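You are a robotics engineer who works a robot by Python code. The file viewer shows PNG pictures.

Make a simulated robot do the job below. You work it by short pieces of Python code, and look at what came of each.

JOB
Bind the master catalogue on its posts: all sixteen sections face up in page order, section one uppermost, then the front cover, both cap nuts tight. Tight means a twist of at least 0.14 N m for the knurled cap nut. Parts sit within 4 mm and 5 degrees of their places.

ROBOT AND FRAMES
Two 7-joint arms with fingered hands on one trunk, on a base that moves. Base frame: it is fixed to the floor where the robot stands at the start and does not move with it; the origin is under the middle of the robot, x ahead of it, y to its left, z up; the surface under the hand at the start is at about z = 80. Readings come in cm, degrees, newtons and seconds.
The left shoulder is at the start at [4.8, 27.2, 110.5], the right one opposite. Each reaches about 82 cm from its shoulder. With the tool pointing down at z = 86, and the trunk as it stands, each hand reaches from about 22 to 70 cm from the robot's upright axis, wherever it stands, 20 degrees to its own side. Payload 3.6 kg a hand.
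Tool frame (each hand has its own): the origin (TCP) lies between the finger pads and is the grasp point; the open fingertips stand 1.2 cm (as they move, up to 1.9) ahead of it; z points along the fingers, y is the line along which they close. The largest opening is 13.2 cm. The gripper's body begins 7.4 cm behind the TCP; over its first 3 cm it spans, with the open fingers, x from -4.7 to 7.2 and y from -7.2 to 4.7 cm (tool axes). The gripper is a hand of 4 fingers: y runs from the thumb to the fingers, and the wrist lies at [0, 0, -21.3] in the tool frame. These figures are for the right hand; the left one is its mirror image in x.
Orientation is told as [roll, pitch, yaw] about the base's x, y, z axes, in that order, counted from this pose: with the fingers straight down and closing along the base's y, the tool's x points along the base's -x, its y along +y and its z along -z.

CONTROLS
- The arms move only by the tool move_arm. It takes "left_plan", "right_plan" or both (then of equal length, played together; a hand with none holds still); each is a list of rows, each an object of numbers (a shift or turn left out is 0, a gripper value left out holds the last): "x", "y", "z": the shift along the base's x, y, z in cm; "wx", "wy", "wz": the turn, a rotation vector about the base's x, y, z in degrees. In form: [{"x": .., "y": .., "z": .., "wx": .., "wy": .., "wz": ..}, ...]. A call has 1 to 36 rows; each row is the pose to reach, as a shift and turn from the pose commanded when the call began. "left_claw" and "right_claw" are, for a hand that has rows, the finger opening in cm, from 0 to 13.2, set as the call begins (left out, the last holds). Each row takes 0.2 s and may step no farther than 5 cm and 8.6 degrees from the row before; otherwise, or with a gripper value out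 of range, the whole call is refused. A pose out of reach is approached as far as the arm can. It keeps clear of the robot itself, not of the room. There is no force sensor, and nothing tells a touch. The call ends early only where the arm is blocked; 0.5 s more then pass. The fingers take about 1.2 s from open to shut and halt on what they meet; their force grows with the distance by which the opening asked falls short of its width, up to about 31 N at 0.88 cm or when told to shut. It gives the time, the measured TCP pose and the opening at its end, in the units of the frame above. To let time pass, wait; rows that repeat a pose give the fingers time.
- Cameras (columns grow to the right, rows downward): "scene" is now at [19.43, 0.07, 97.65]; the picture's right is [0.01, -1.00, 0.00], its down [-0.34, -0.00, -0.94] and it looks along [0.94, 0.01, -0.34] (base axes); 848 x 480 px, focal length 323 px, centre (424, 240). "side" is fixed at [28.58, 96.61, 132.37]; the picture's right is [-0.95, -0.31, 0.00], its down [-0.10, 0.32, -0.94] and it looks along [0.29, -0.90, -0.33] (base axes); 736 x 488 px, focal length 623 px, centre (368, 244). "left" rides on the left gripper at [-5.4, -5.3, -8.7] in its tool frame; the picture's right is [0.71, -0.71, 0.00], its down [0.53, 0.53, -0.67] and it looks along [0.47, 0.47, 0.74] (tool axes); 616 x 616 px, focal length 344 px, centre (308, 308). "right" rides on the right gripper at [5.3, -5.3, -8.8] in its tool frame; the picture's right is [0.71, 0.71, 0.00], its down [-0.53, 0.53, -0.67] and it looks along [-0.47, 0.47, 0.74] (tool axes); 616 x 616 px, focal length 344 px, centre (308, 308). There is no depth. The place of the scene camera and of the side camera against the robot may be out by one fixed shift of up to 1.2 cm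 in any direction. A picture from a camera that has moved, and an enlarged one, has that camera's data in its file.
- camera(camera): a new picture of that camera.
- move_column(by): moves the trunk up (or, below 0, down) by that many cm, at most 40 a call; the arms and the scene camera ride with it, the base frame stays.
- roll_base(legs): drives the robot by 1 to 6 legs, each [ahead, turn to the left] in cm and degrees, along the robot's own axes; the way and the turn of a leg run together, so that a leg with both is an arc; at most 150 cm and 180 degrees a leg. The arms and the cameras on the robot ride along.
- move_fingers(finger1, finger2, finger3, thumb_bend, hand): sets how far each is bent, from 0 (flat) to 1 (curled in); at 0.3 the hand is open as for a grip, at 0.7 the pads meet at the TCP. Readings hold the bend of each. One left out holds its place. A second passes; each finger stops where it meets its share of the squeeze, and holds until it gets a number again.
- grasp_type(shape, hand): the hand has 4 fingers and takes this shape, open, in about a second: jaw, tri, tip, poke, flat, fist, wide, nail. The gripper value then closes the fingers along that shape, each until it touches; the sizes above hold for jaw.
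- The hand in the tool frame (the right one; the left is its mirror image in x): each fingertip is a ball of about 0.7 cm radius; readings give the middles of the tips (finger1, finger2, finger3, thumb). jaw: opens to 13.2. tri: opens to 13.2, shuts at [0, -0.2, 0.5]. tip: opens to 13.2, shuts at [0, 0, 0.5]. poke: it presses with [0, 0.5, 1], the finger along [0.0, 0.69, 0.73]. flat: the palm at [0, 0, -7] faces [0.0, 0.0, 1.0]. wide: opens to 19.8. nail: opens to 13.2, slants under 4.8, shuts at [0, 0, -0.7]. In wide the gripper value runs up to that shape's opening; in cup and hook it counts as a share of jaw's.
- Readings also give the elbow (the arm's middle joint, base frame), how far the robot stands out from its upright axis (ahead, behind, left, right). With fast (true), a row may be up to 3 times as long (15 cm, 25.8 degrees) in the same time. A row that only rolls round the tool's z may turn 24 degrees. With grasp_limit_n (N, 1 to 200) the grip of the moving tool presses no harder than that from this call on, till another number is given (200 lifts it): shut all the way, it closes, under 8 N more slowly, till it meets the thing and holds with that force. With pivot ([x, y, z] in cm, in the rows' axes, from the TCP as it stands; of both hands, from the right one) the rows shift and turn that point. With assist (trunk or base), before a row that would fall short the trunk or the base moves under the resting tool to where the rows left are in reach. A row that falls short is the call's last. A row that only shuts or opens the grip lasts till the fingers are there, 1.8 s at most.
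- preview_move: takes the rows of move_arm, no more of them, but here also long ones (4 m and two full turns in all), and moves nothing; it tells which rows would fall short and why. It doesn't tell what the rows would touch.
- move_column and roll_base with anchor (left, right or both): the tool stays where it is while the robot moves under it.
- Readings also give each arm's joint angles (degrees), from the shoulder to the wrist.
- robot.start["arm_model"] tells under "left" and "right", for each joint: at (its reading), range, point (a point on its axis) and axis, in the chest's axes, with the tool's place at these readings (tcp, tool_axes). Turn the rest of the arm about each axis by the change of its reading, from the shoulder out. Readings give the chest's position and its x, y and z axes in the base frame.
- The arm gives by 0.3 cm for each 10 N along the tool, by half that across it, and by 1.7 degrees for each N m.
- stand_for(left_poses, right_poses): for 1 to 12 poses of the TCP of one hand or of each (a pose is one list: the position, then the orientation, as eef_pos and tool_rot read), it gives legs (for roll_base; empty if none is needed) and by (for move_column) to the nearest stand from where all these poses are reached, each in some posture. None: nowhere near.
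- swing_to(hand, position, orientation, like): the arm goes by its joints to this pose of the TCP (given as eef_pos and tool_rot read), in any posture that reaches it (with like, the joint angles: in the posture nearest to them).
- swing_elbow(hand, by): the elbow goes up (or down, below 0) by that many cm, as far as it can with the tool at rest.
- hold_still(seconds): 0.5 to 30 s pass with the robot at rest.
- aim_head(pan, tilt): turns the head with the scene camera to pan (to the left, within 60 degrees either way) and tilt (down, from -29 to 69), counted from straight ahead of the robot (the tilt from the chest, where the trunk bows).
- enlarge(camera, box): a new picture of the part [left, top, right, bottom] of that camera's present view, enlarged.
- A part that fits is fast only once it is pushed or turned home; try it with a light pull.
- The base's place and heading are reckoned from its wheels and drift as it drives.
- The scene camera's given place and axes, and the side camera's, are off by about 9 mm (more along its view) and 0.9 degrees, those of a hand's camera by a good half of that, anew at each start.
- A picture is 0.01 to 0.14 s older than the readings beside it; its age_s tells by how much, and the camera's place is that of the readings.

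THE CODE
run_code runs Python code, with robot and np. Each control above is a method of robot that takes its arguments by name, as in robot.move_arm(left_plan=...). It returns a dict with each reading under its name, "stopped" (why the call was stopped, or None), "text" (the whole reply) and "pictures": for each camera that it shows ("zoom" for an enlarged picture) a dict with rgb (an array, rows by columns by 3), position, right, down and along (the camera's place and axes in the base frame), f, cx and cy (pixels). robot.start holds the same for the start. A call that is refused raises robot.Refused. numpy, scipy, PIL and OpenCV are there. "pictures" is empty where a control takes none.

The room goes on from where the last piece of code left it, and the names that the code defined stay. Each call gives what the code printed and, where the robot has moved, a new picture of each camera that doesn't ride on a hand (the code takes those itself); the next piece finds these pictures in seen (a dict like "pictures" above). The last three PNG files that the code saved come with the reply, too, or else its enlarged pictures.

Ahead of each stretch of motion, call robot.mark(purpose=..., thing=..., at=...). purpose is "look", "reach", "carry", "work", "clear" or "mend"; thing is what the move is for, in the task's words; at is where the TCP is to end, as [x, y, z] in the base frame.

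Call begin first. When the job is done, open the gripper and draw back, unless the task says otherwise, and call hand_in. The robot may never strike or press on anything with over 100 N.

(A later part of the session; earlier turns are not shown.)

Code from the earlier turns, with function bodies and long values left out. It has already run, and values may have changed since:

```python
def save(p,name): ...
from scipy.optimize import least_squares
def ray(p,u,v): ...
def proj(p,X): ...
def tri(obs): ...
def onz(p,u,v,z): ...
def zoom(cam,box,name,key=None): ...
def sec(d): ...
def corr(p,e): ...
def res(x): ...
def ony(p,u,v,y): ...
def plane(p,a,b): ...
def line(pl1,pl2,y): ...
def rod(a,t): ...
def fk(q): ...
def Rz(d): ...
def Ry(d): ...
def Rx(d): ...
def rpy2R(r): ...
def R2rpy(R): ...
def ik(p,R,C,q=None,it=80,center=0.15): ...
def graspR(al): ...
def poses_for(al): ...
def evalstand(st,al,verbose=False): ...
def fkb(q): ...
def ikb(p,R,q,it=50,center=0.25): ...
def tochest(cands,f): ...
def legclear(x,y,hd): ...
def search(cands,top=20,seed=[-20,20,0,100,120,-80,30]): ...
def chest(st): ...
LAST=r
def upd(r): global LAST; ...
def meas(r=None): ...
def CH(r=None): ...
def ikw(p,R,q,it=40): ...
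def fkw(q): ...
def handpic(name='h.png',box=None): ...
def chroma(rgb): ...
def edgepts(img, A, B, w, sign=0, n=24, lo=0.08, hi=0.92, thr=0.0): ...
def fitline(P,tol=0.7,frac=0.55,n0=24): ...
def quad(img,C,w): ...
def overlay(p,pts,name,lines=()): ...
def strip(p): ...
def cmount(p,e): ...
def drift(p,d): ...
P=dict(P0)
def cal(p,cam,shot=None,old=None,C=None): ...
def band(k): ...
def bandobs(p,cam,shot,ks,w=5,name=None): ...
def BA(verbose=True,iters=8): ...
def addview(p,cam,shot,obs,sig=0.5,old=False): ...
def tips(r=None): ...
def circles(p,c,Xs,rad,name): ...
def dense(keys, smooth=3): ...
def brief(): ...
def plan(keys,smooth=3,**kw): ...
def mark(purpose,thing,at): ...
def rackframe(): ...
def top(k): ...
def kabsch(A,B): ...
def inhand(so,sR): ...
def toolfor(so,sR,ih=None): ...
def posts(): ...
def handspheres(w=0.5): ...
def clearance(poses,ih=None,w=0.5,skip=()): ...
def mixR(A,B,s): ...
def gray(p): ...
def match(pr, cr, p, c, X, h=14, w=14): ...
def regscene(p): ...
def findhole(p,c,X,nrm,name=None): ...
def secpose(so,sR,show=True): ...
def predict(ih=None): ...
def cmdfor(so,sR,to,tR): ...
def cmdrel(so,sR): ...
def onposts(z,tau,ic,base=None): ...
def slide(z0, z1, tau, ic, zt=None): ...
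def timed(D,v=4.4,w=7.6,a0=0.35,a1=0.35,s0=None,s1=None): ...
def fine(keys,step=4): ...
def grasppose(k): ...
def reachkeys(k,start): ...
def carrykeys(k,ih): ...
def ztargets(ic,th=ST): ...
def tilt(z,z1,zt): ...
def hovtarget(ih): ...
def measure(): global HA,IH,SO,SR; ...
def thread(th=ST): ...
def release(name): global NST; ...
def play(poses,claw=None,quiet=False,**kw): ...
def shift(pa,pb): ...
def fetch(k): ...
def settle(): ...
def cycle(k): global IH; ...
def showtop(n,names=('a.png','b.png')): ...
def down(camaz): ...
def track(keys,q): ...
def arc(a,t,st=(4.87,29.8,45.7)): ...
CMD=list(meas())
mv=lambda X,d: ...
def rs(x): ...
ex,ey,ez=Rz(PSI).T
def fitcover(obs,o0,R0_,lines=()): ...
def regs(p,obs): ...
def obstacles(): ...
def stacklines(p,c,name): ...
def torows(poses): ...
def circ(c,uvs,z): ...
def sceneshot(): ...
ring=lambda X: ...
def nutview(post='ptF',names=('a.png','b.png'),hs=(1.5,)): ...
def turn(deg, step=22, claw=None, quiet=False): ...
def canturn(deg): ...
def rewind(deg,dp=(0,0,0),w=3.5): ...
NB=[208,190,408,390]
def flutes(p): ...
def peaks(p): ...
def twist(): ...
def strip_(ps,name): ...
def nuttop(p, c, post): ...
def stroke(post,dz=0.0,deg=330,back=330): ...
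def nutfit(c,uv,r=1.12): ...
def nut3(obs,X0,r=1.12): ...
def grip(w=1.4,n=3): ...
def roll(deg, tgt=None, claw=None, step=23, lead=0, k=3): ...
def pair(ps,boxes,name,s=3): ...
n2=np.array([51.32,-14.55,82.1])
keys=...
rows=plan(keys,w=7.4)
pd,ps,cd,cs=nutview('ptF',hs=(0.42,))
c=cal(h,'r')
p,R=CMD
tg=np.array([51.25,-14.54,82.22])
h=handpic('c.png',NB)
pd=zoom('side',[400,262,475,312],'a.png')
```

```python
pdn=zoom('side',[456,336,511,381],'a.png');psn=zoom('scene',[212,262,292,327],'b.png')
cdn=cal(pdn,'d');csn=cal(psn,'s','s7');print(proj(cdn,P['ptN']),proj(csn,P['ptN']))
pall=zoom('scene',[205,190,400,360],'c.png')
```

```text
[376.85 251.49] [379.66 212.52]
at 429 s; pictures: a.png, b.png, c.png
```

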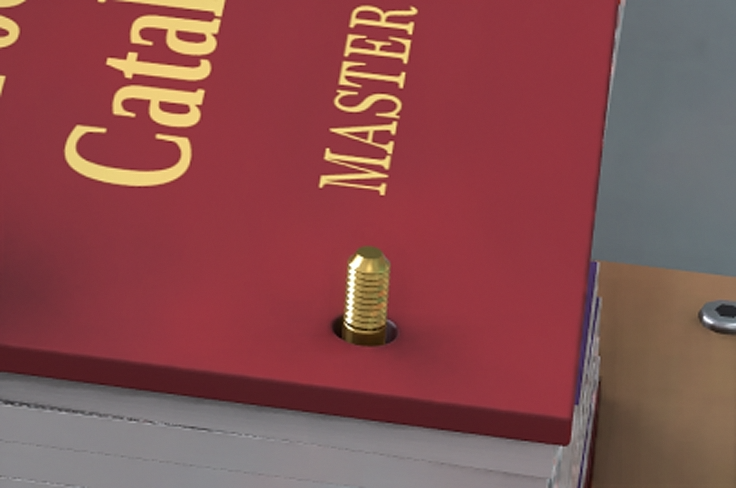

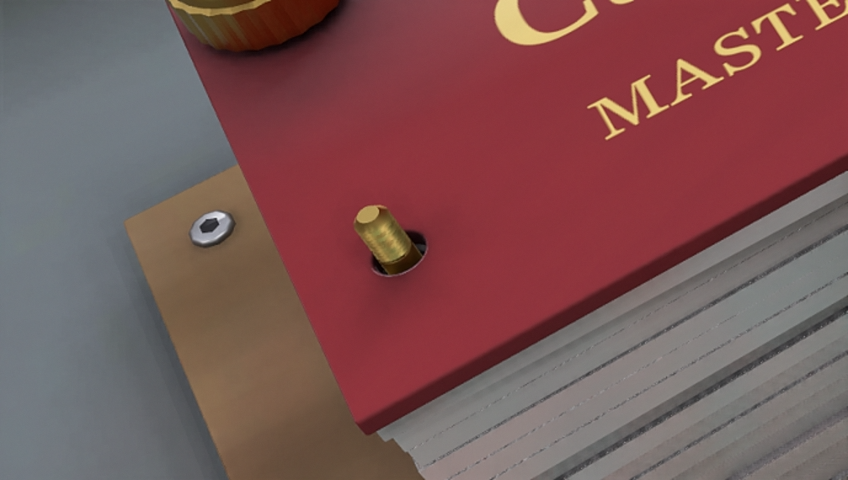

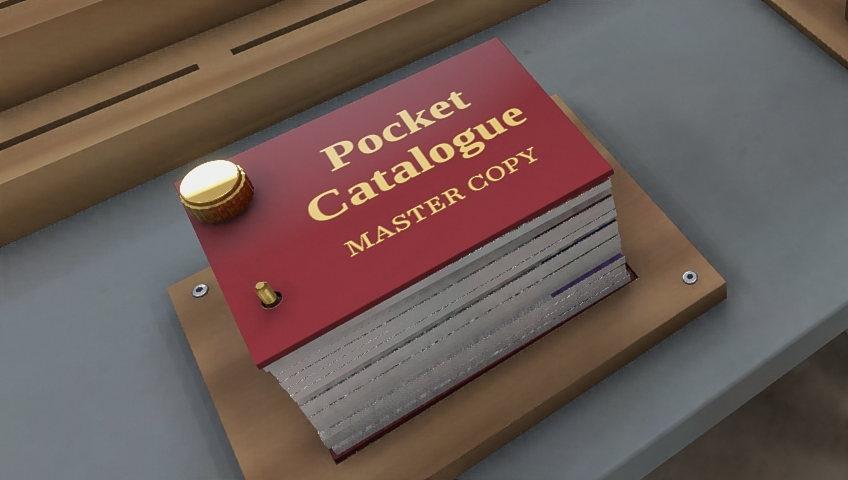

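```python
tipN=tri([(cdn,370,253),(csn,369,215)])[0];print(tipN)
p,R=CMD;tgN=np.r_[tipN[:2]+[0.45,0.15],93.5]
keys=[(p+4*ez,down(232)),(np.array([48,-6,95.5]),down(265)),(np.array([37.5,19,97.]),down(350)),(np.r_[tgN[:2],95.6],down(369)),(tgN,down(370))]
rows=plan(keys,w=7.4,s0=(.3,4),s1=(.25,4));print(len(rows),min(clearance(rows[4:-4],None,w=2.5)))
print(robot.preview_move(right_plan=torows(rows))['text'][:300]);print(np.round([r[0] for r in rows],1))
```

```text
[35.71 25.83 91.32]
23 (5.3, 'hand10', 'ptN')
every row is in reach
right fingertips at the last pose, as now bent (base frame): [[37.6, 25.1, 93.2], [35.4, 24.5, 93.2], [35.0, 26.7, 93.2], [37.0, 27.2, 93.3]]
[[ 51.2 -14.5  82.8]
 [ 51.2 -14.4  85. ]
 [ 50.5 -12.7  88. ]
 [ 49.8 -10.9  90.2]
 [ 49.1  -9.   92. ]
 [ 48.3  -7.   93.3]
 [ 47.5  -5.   94.2]
 [ 46.7  -2.9  94.9]
 [ 45.8  -0.8  95.3]
 [ 44.9   1.2  95.7]
 [ 44.1   3.3  96. ]
 [ 43.2   5.5  96.2]
 [ 42.3   7.6  96.3]
 [ 41.4   9.7  96.4]
 [ 40.5  11.9  96.5]
 [ 39.7  14.   96.6]
 [ 38.8  16.2  96.6]
 [ 38.   18.5  96.6]
 [ 37.3  20.8  96.5]
 [ 36.7  23.3  96.1]
 [ 36.2  25.6  95.2]
 [ 36.2  26.   93.9]
 [ 36.2  26.   93.5]]
at 429 s; pictures: scene, side
```

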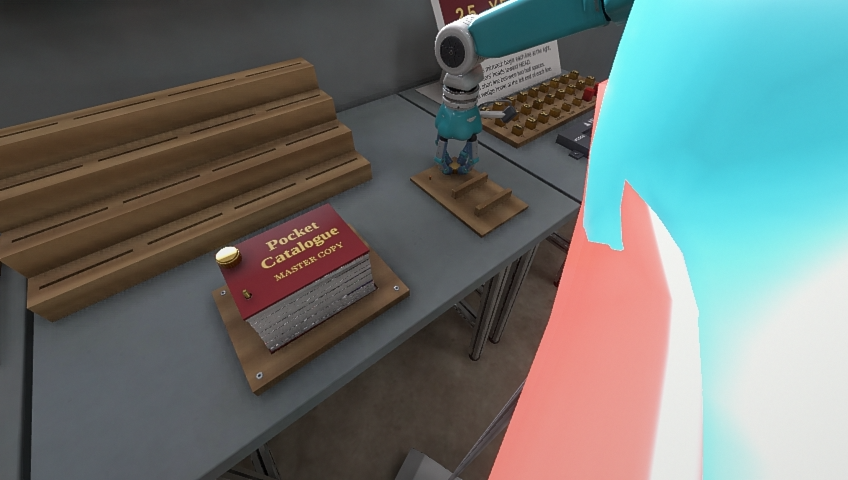

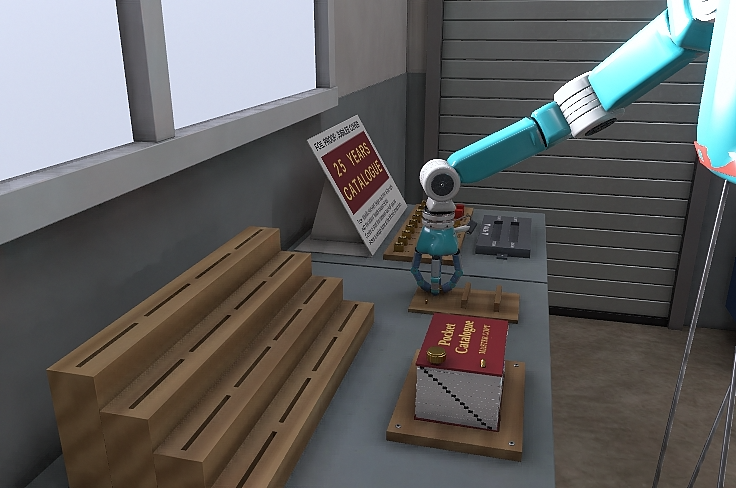

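```python
mark('carry','second cap nut',np.r_[tgN[:2],91.9])
p,R=CMD;rows=[rows[0],(p+1.6*ez,R.copy())]+rows[1:]
play(rows);print(LAST['right_fingertips'])
pd=zoom('side',[456,326,511,371],'a.png');ps=zoom('scene',[200,245,290,315],'b.png');h=handpic('c.png',NB)
cd=cal(pd,'d');cs=cal(ps,'s','s7')
for p_,c_,n_ in((pd,cd,'a.png'),(ps,cs,'b.png')): overlay(p_,proj(c_,np.vstack([ring(np.r_[tipN[:2],93.6]),tipN])),n_)
```

```text
t 434.7 p [36.15 25.94 93.46] err [-0.01 -0.04 -0.04] [-0.24 -0.21  0.01] w 2.77 q [44.1, 34.1, -64.3, 100.8, 53.8, -88.0, -144.7] stop None
[[1.66, -0.04, 0.19], [0.0, 1.75, 0.33], [-1.5, 0.0, 0.24], [0.0, -1.41, 0.27]]
at 435 s; pictures: scene, side, c.png, a.png, b.png
```

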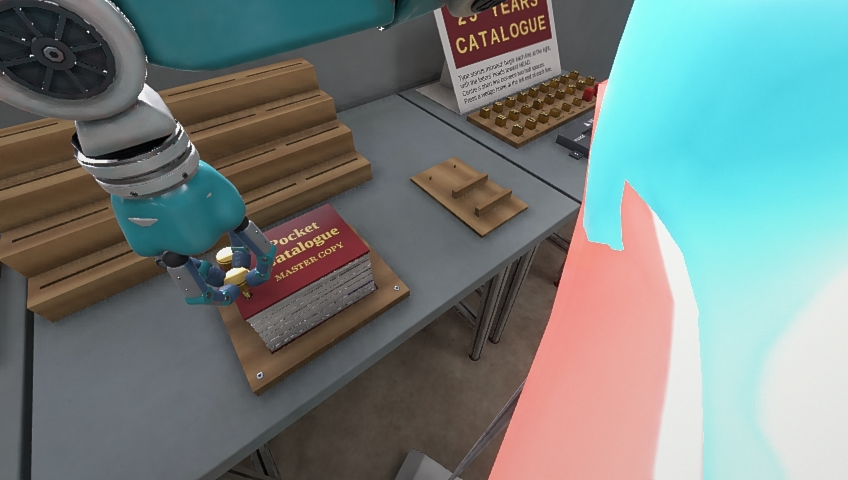

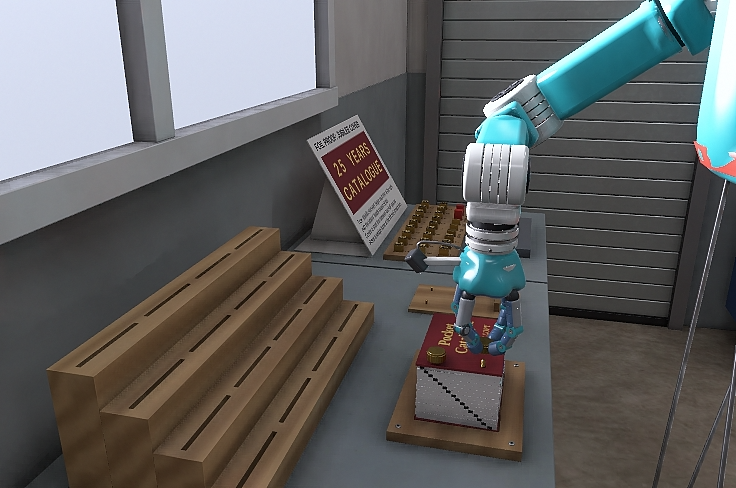

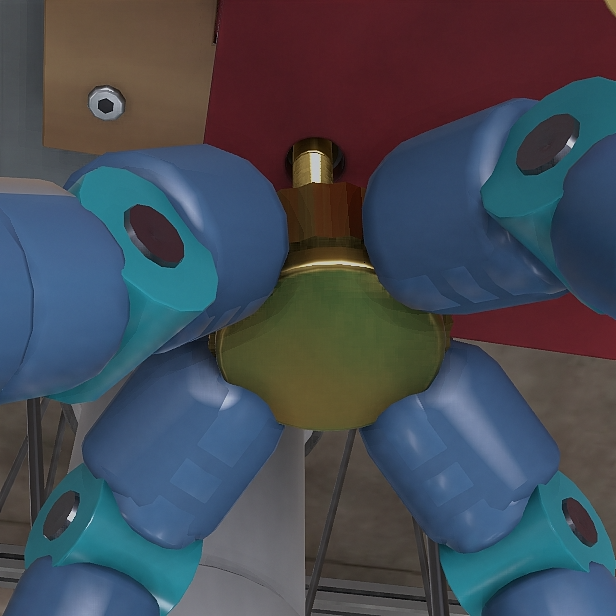

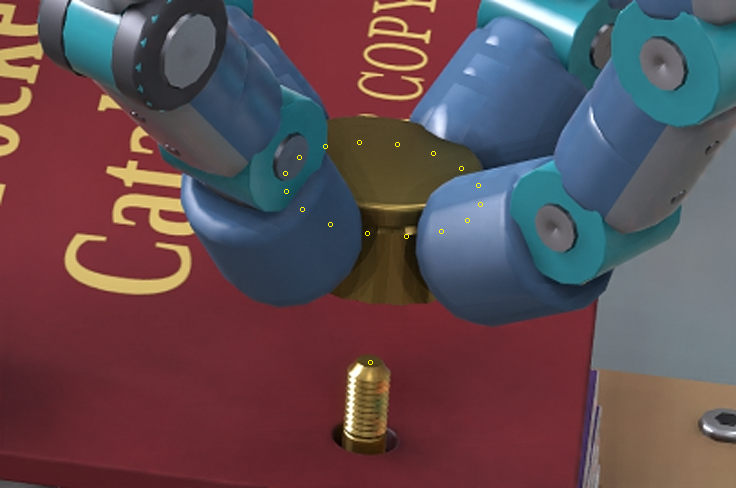

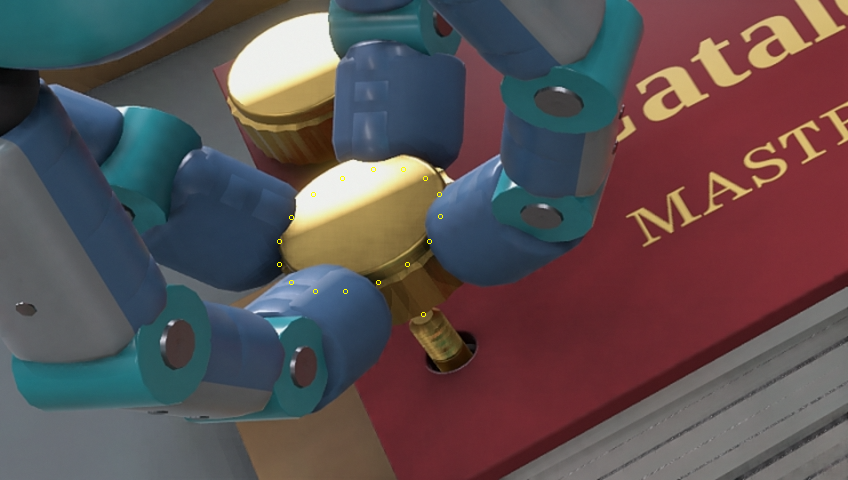

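```python
def nutr(obs,X0,r=1.10):
    s=least_squares(lambda x:np.concatenate([[np.linalg.norm(onz(c,u,v,x[2])[:2]-x[:2])-r for u,v in uv] for c,uv in obs]),X0);return s.x,s.fun.round(2)
X,res=nutr([(cd,[(365,115),(335,117),(405,121),(385,207),(362,205),(418,205)]),(cs,[(400,155),(425,164),(281,245),(375,269),(410,245),(300,200),(335,172),(438,185)])],np.r_[tipN[:2],93.6]);print(X,res,X-tipN)
for p_,c_,n_ in((pd,cd,'a.png'),(ps,cs,'b.png')): overlay(p_,proj(c_,ring(X)),n_)
c=cal(h,'r');print(circ(c,[(217,345),(330,266),(445,345),(330,430),(240,300),(420,300)],X[2]-0.05),onz(c,313,160,90.27))
```

```text
[35.71 25.7  93.89] [ 0.03  0.06 -0.05  0.    0.04 -0.06 -0.01 -0.01  0.    0.01 -0.05 -0.06 -0.06 -0.04] [-0.01 -0.14  2.57]
(array([36.28, 26.18]), np.float64(1.121644617348515)) [36.35 26.33 90.27]
at 435 s; pictures: a.png, b.png
```

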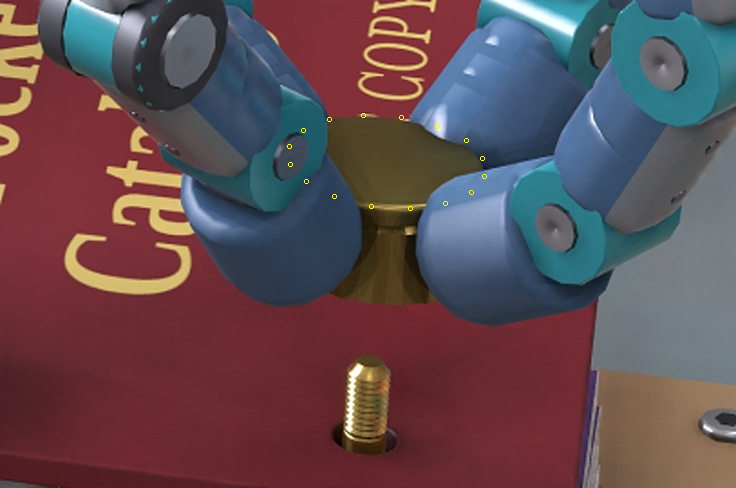

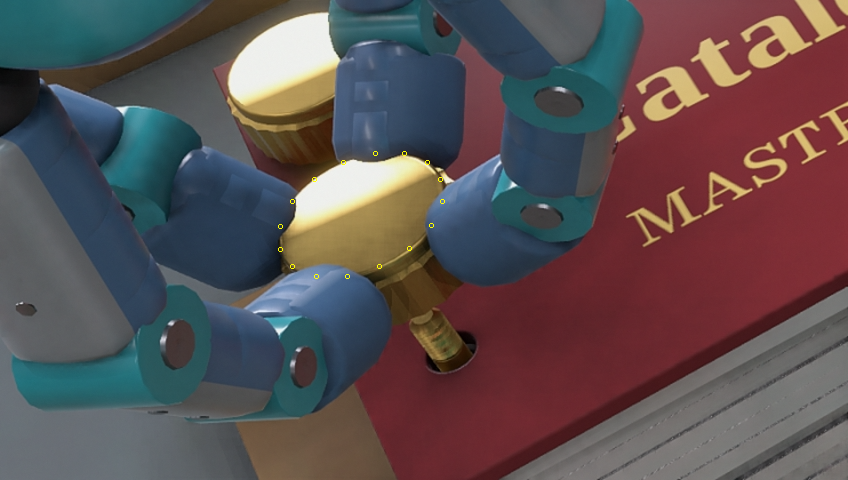

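```python
p,R=CMD;q=p+np.array([0.03,0.14,0])
play([(np.r_[q[:2],z],R.copy()) for z in(93.2,92.75,92.35,92.0,91.75,91.6)])
print(LAST['right_fingertips'])
pd=zoom('side',[456,336,511,381],'a.png');ps=zoom('scene',[205,255,295,325],'b.png');h=handpic('c.png',NB)
cd=cal(pd,'d');cs=cal(ps,'s','s7')
for p_,c_,n_ in((pd,cd,'a.png'),(ps,cs,'b.png')): overlay(p_,proj(c_,ring(tipN+0.71*ez)),n_)
print(canturn(330))
```

```text
t 436.4 p [36.24 26.13 91.56] err [ 0.05  0.01 -0.04] [-0.27 -0.07 -0.1 ] w 2.77 q [43.2, 33.0, -65.5, 97.9, 52.5, -85.8, -145.6] stop None
[[1.66, -0.04, 0.19], [0.0, 1.75, 0.33], [-1.5, 0.0, 0.24], [0.0, -1.41, 0.27]]
every row is in reach
at 436 s; pictures: scene, side, c.png, a.png, b.png
```

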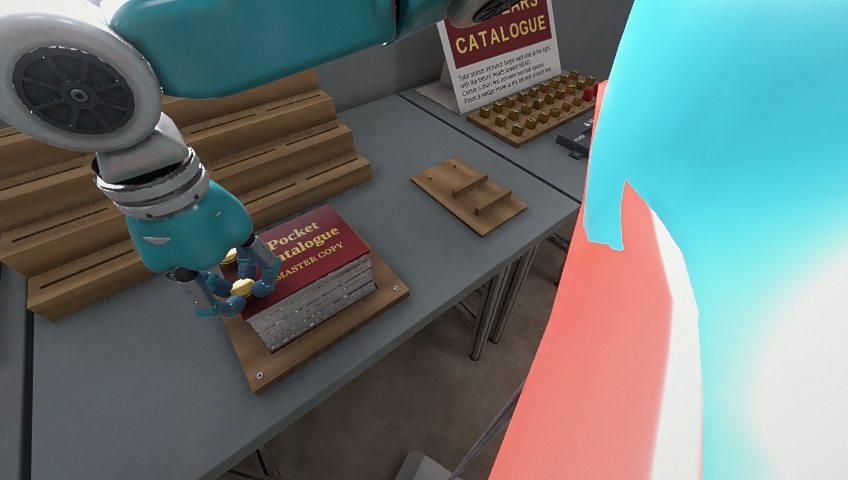

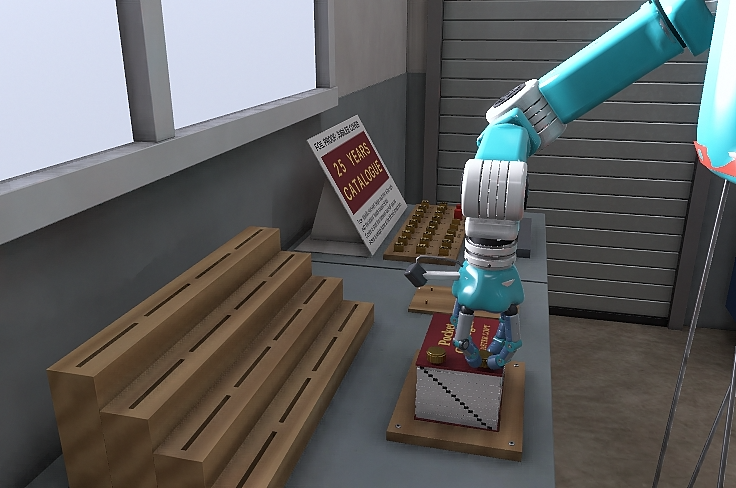

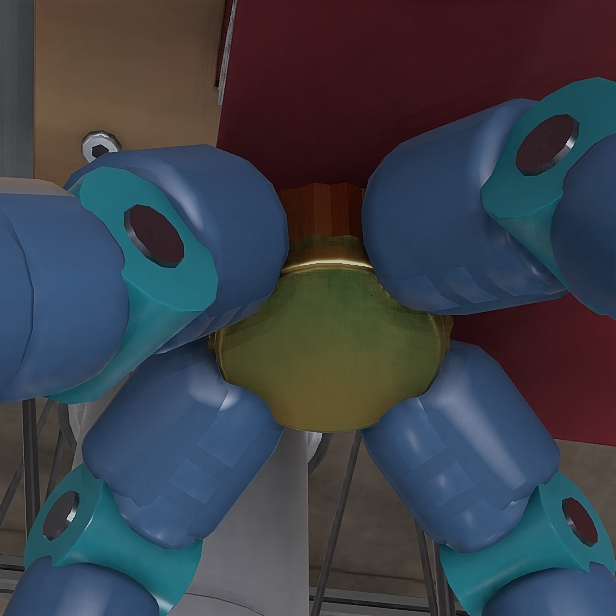

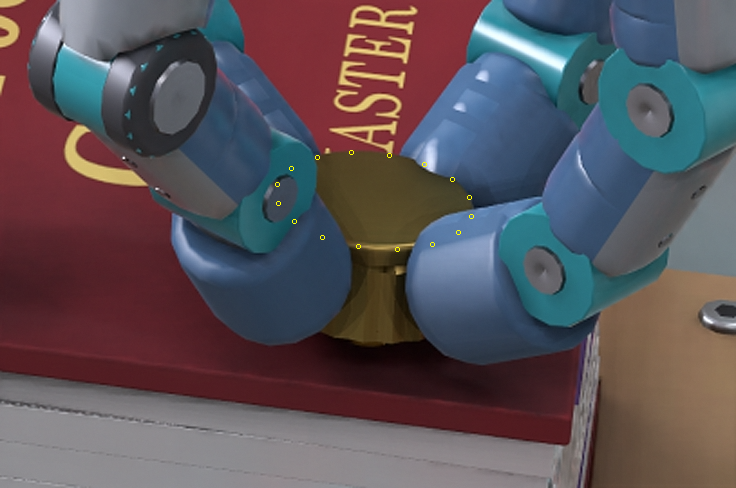

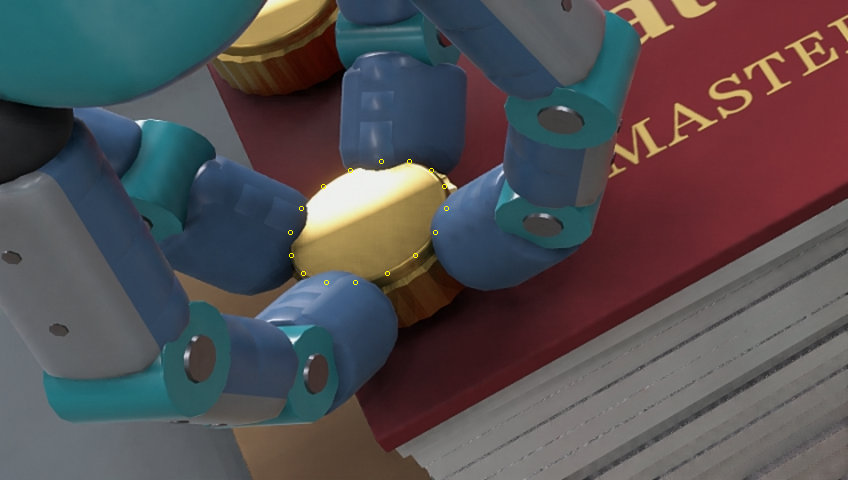

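```python
p,R=CMD;off=np.array([0.04,-0.18,0]);ax=p+off
deg=330;n=int(np.ceil(deg/23+1));u=np.r_[.5,np.ones(n-2),.5];a=np.cumsum(u)/u.sum()
rows=[(p-0.1*ez,R.copy())]+[(ax-Rz(-deg*t)@off-(0.12+0.07*t)*ez,Rz(-deg*t)@R) for t in a]
mark('work','second cap nut: screw it down',rows[-1][0])
print(robot.preview_move(right_plan=torows(rows))['text'][:200])
h0=h
try:
    play(rows);print(LAST['right_fingertips'])
    h1=handpic('c.png',NB);pd=zoom('side',[380,300,540,420],'a.png');pair([h0,h1],[(230,160,430,300)]*2,'b.png',3)
except robot.Refused as e: print(e)
```

```text
every row is in reach
right fingertips at the last pose, as now bent (base frame): [[37.8, 26.0, 91.2], [36.2, 24.4, 91.1], [34.7, 26.1, 91.2], [36.2, 27.5, 91.2]]
t 440.3 p [36.25 26.06 91.39] err [ 0.14 -0.02 -0.02] [-0.1   0.2  -0.19] w 2.77 q [12.9, -7.7, -13.3, 96.2, -4.3, -110.0, 133.7] stop None
[[1.44, -0.03, 0.2], [0.0, 1.75, 0.33], [-1.5, 0.0, 0.24], [0.0, -1.41, 0.27]]
at 440 s; pictures: scene, side, c.png, a.png, b.png
```

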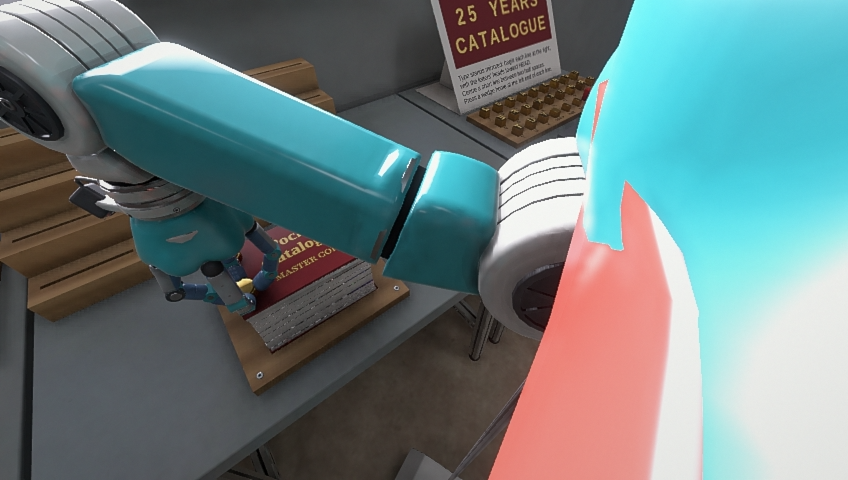

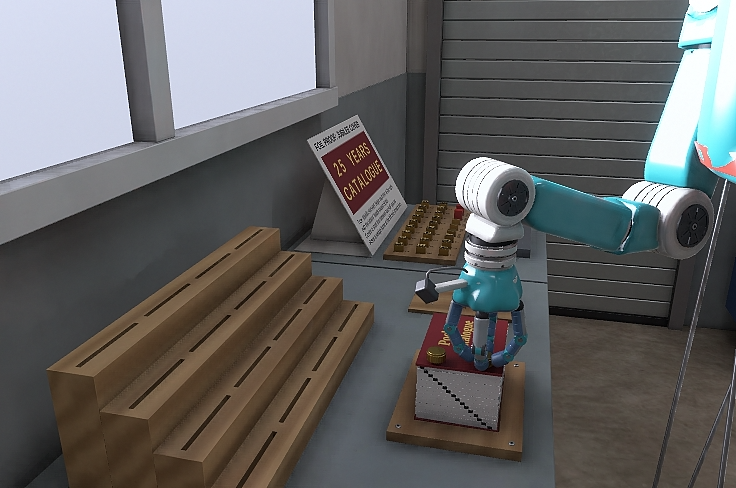

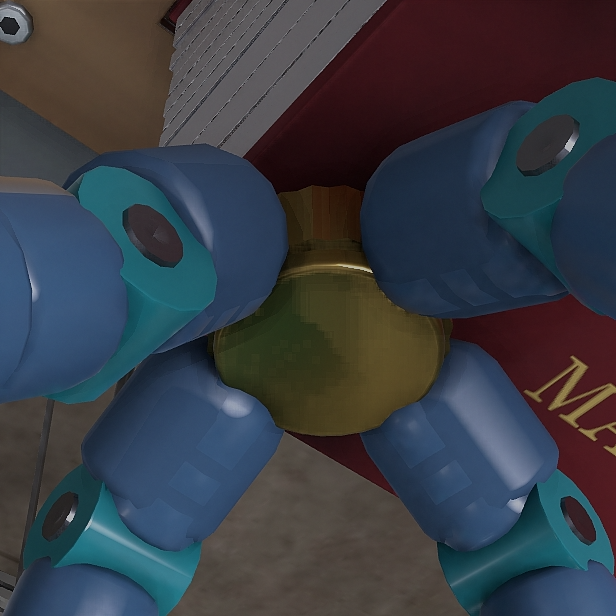

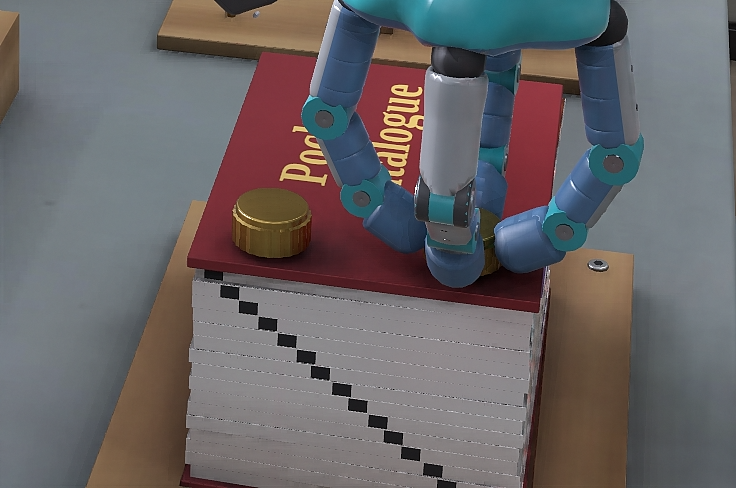

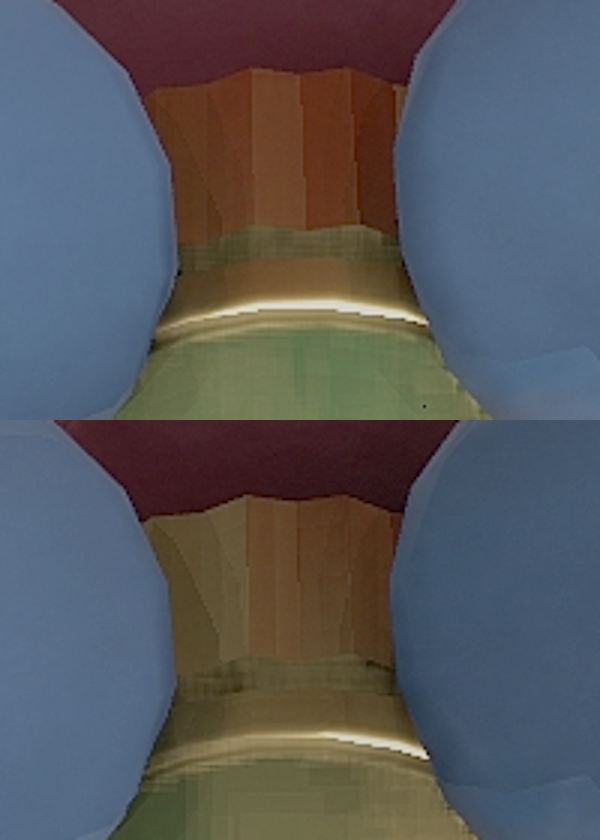

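```python
NC=np.array([36.25,25.93,91.62])
def back(deg=330,tgt=None,w=3.5):
    p,R=CMD;tgt=NC if tgt is None else tgt;n=int(np.ceil(deg/23+1));u=np.r_[.5,np.ones(n-2),.5];a=np.cumsum(u)/u.sum()
    mark('reach','second cap nut: grip anew for the next stroke',tgt)
    play([(p.copy(),R.copy()),(p+(tgt-p)*.6,R.copy())]+[(p+(tgt-p)*min(1,.6+2*t),Rz(deg*t)@R) for t in a],claw=w)
    T=np.array(LAST['right_fingertips']);print('rad',np.linalg.norm(T[:,:2],axis=1).round(2))
def look2(hs=0.71):
    pd=zoom('side',[456,336,511,381],'a.png');ps=zoom('scene',[205,255,295,325],'b.png');cd=cal(pd,'d');cs=cal(ps,'s','s7')
    for p_,c_,n_ in((pd,cd,'a.png'),(ps,cs,'b.png')): overlay(p_,proj(c_,ring(tipN+hs*ez)),n_)
    return pd,ps,cd,cs
back();V=[look2(0.42)];h=handpic('c.png',NB)
```

```text
t 444.9 p [36.28 25.97 91.53] err [ 0.03  0.04 -0.09] [-0.19 -0.12  0.21] w 3.41 q [54.9, 37.0, -80.9, 98.5, 61.2, -74.6, -138.4] stop None
rad [1.74 2.01 1.92 1.67]
at 445 s; pictures: scene, side, a.png, b.png, c.png
```

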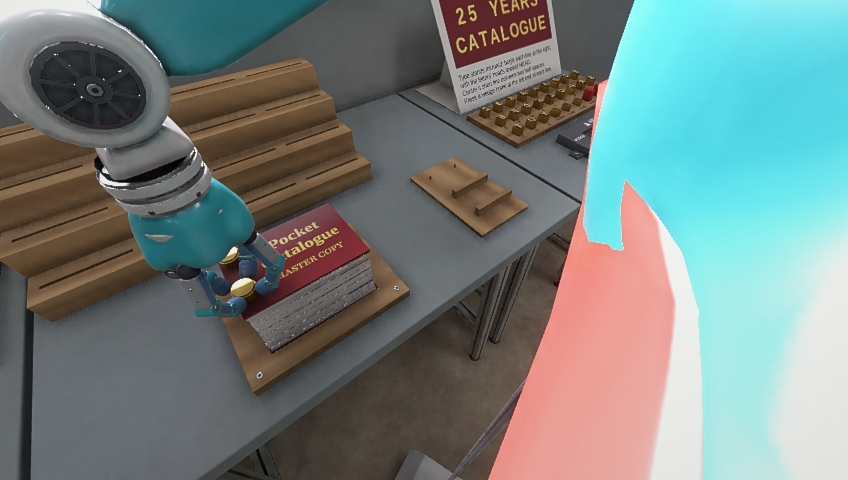

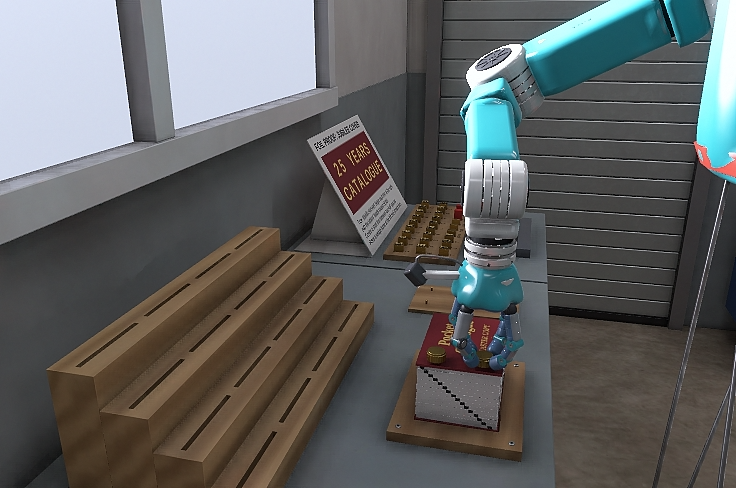

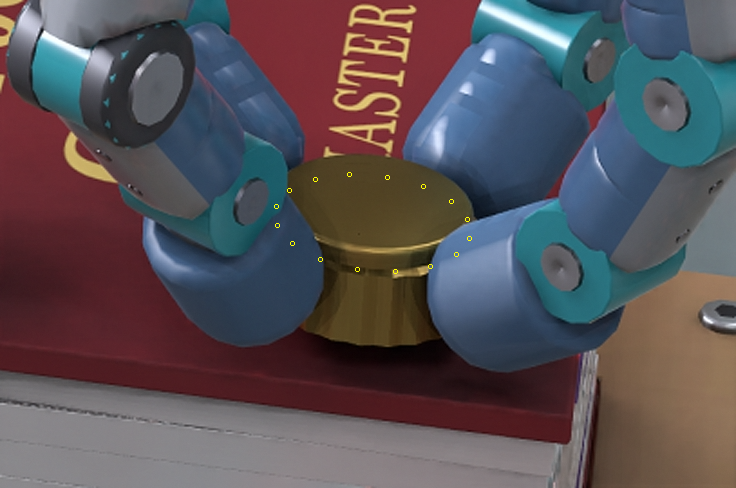

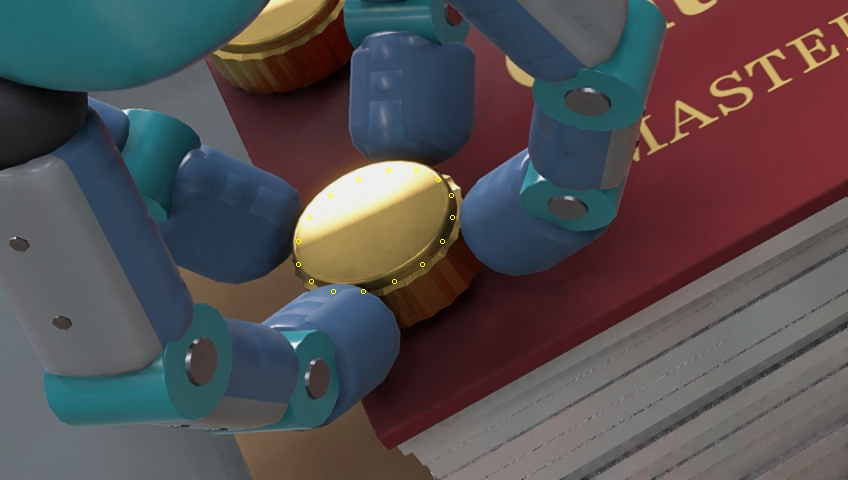

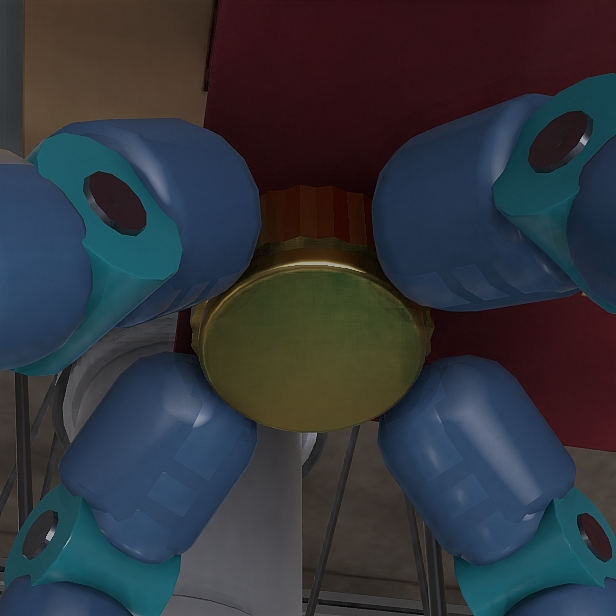

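```python
pd,ps,cd,cs=V[-1]
print(nutr([(cd,[(375,154),(375,249),(284,200),(472,205),(310,168),(440,170)]),(cs,[(400,160),(452,195),(295,250),(350,282),(420,248),(330,190)])],tipN+0.6*ez)[0]-tipN)
mark('work','second cap nut: screw it down',CMD[0])
def close(n=2,lim=10):
    play([tuple(CMD)]*n,claw=1.4,quiet=True,grasp_limit_n=lim);T=np.array(LAST['right_fingertips']);rad=np.linalg.norm(T[:,:2],axis=1)
    print('t',LAST['t'],'grip',LAST['right_gripper_width'],'rad',rad.round(2),'tipz',T[:,2],'err',meas()[0]-CMD[0],'twist',twist());return rad
rad=close();h0=handpic('c.png',NB)
```

```text
[-0.03 -0.05  0.68]
t 446.0 grip 2.18 rad [1.46 1.72 1.93 1.56] tipz [0.57 0.47 0.37 0.59] err [ 0.2  -0.1   0.14] twist 0.0
at 446 s; pictures: scene, side, c.png
```

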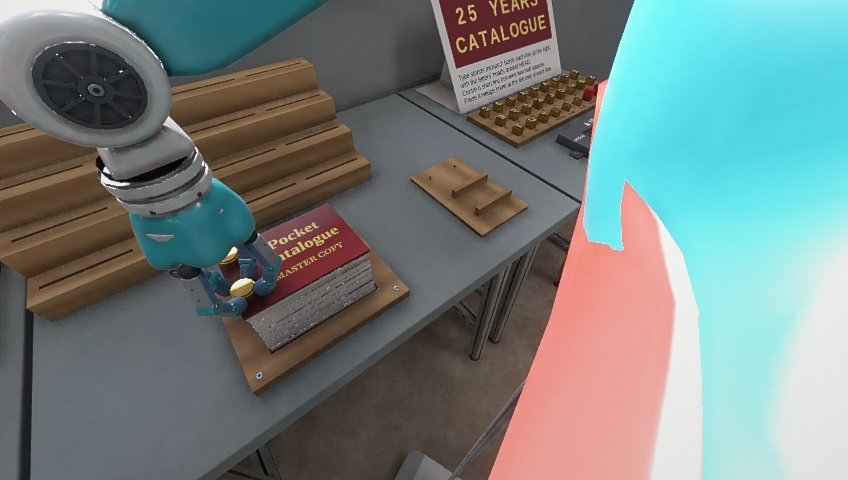

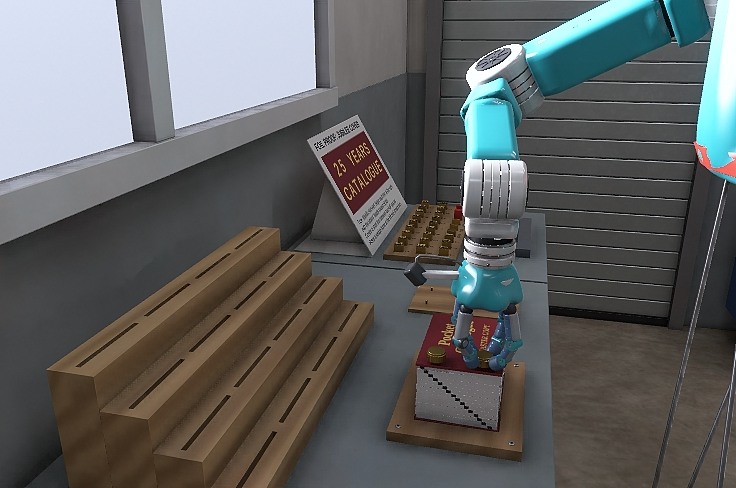

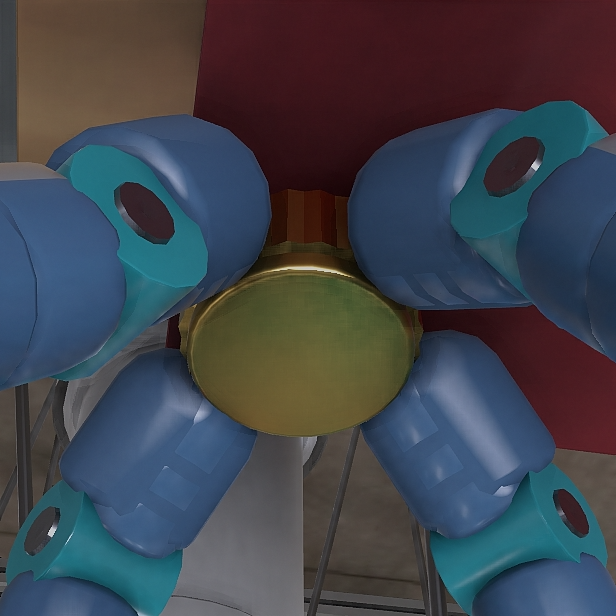

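```python
def screw(deg,dz=-0.05,g=0.7):
    p,R=CMD;T=np.array(LAST['right_fingertips']);off=g*(R@np.array([(T[0,0]+T[2,0])/2,(T[1,1]+T[3,1])/2,0]));off[2]=0
    ax=np.r_[NC[:2],p[2]];n=max(2,int(np.ceil(abs(deg)/23+1)));u=np.r_[.5,np.ones(n-2),.5];a=np.cumsum(u)/u.sum()
    d0=p-(ax-off)
    rows=[(ax-Rz(-deg*t)@off+d0*max(0,1-(i+1)/3)+dz*t*ez,Rz(-deg*t)@R) for i,t in enumerate(a)]
    play(rows);T=np.array(LAST['right_fingertips']);print('off',off.round(2),'rad',np.linalg.norm(T[:,:2],axis=1).round(2),'tipz',T[:,2])
screw(330)
h1=handpic('c.png',NB);pd=zoom('side',[380,300,540,420],'a.png');pair([h0,h1],[(210,160,410,300)]*2,'b.png',3)
```

```text
t 449.7 p [36.43 25.99 91.63] err [0.02 0.01 0.06] [ 0.2   0.1  -0.29] w 2.25 q [13.2, -6.8, -13.4, 96.4, -3.2, -109.9, 134.0] stop None
off [-0.17  0.04  0.  ] rad [1.24 1.66 2.06 1.68] tipz [0.47 0.47 0.43 0.51]
at 450 s; pictures: scene, side, c.png, a.png, b.png
```

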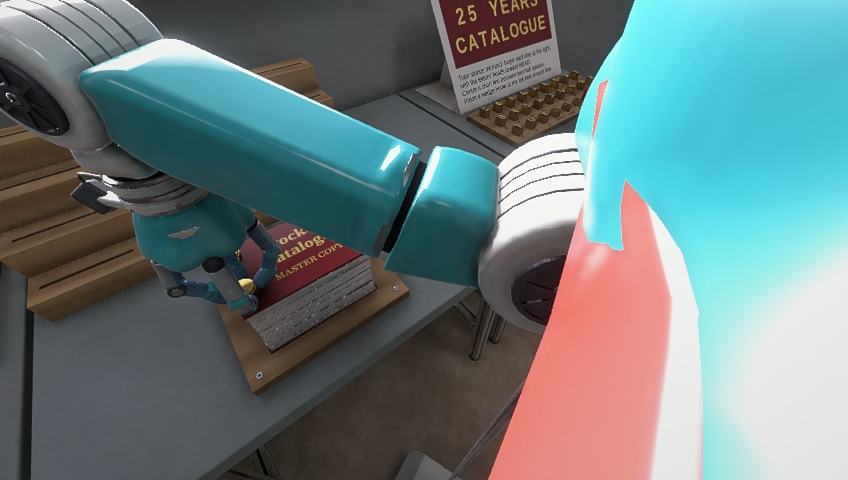

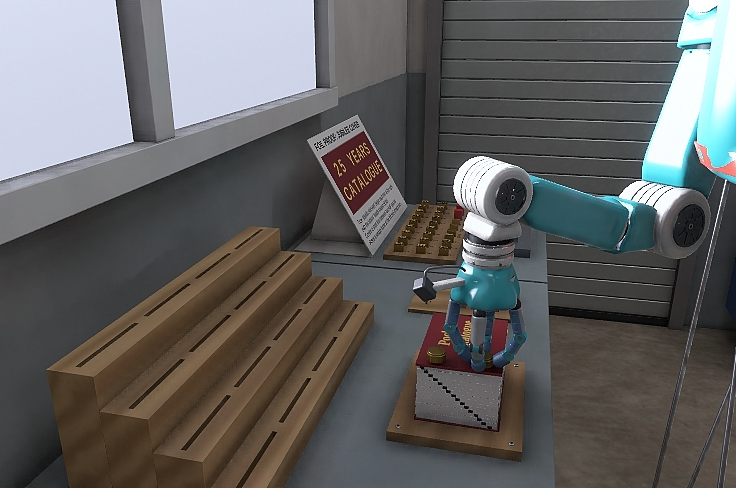

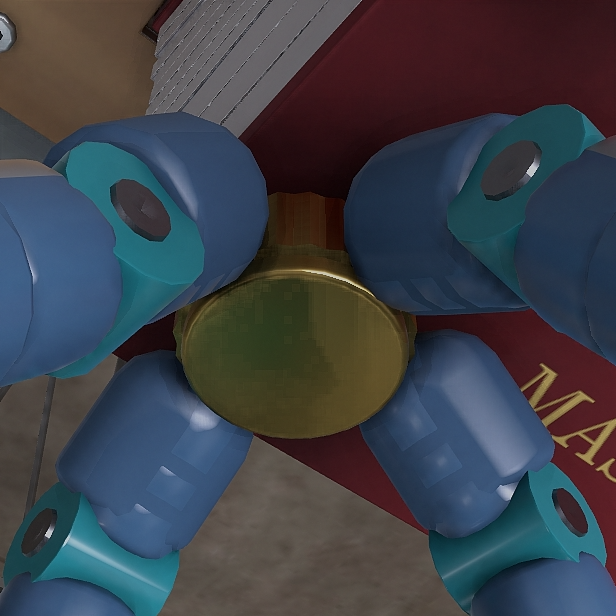

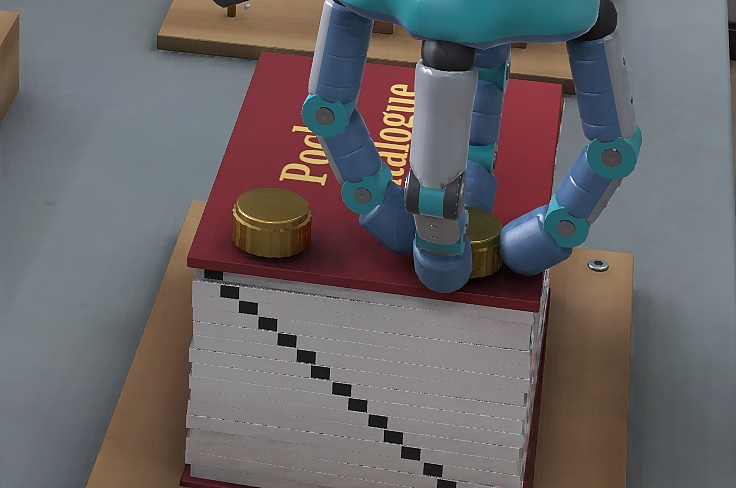

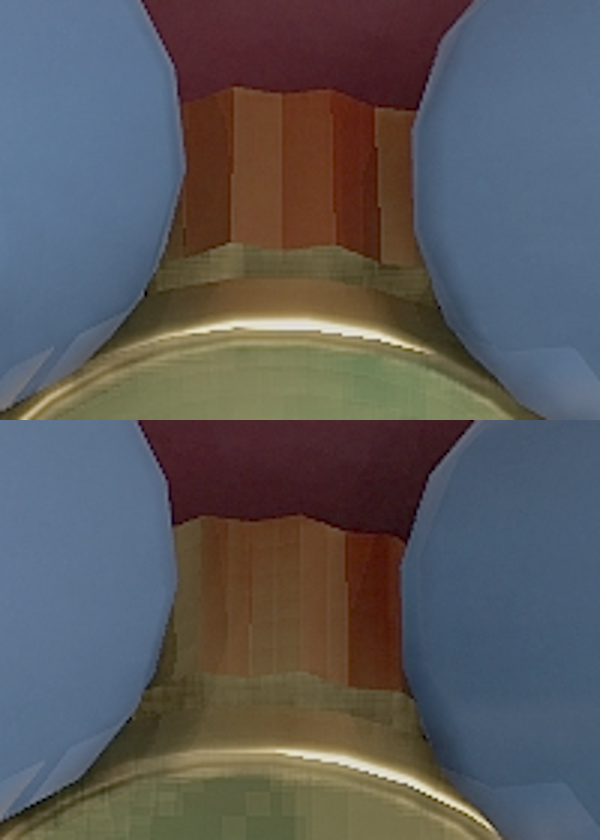

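```python
back(w=4.1);V.append(look2(0.42));h=handpic('c.png',NB)
```

```text
t 454.5 p [36.34 25.81 91.62] err [ 0.09 -0.12  0.  ] [-0.24 -0.21  0.31] w 3.96 q [54.9, 37.0, -81.0, 98.4, 61.1, -74.6, -138.6] stop None
rad [2.69 2.72 2.72 2.74]
at 455 s; pictures: scene, side, a.png, b.png, c.png
```

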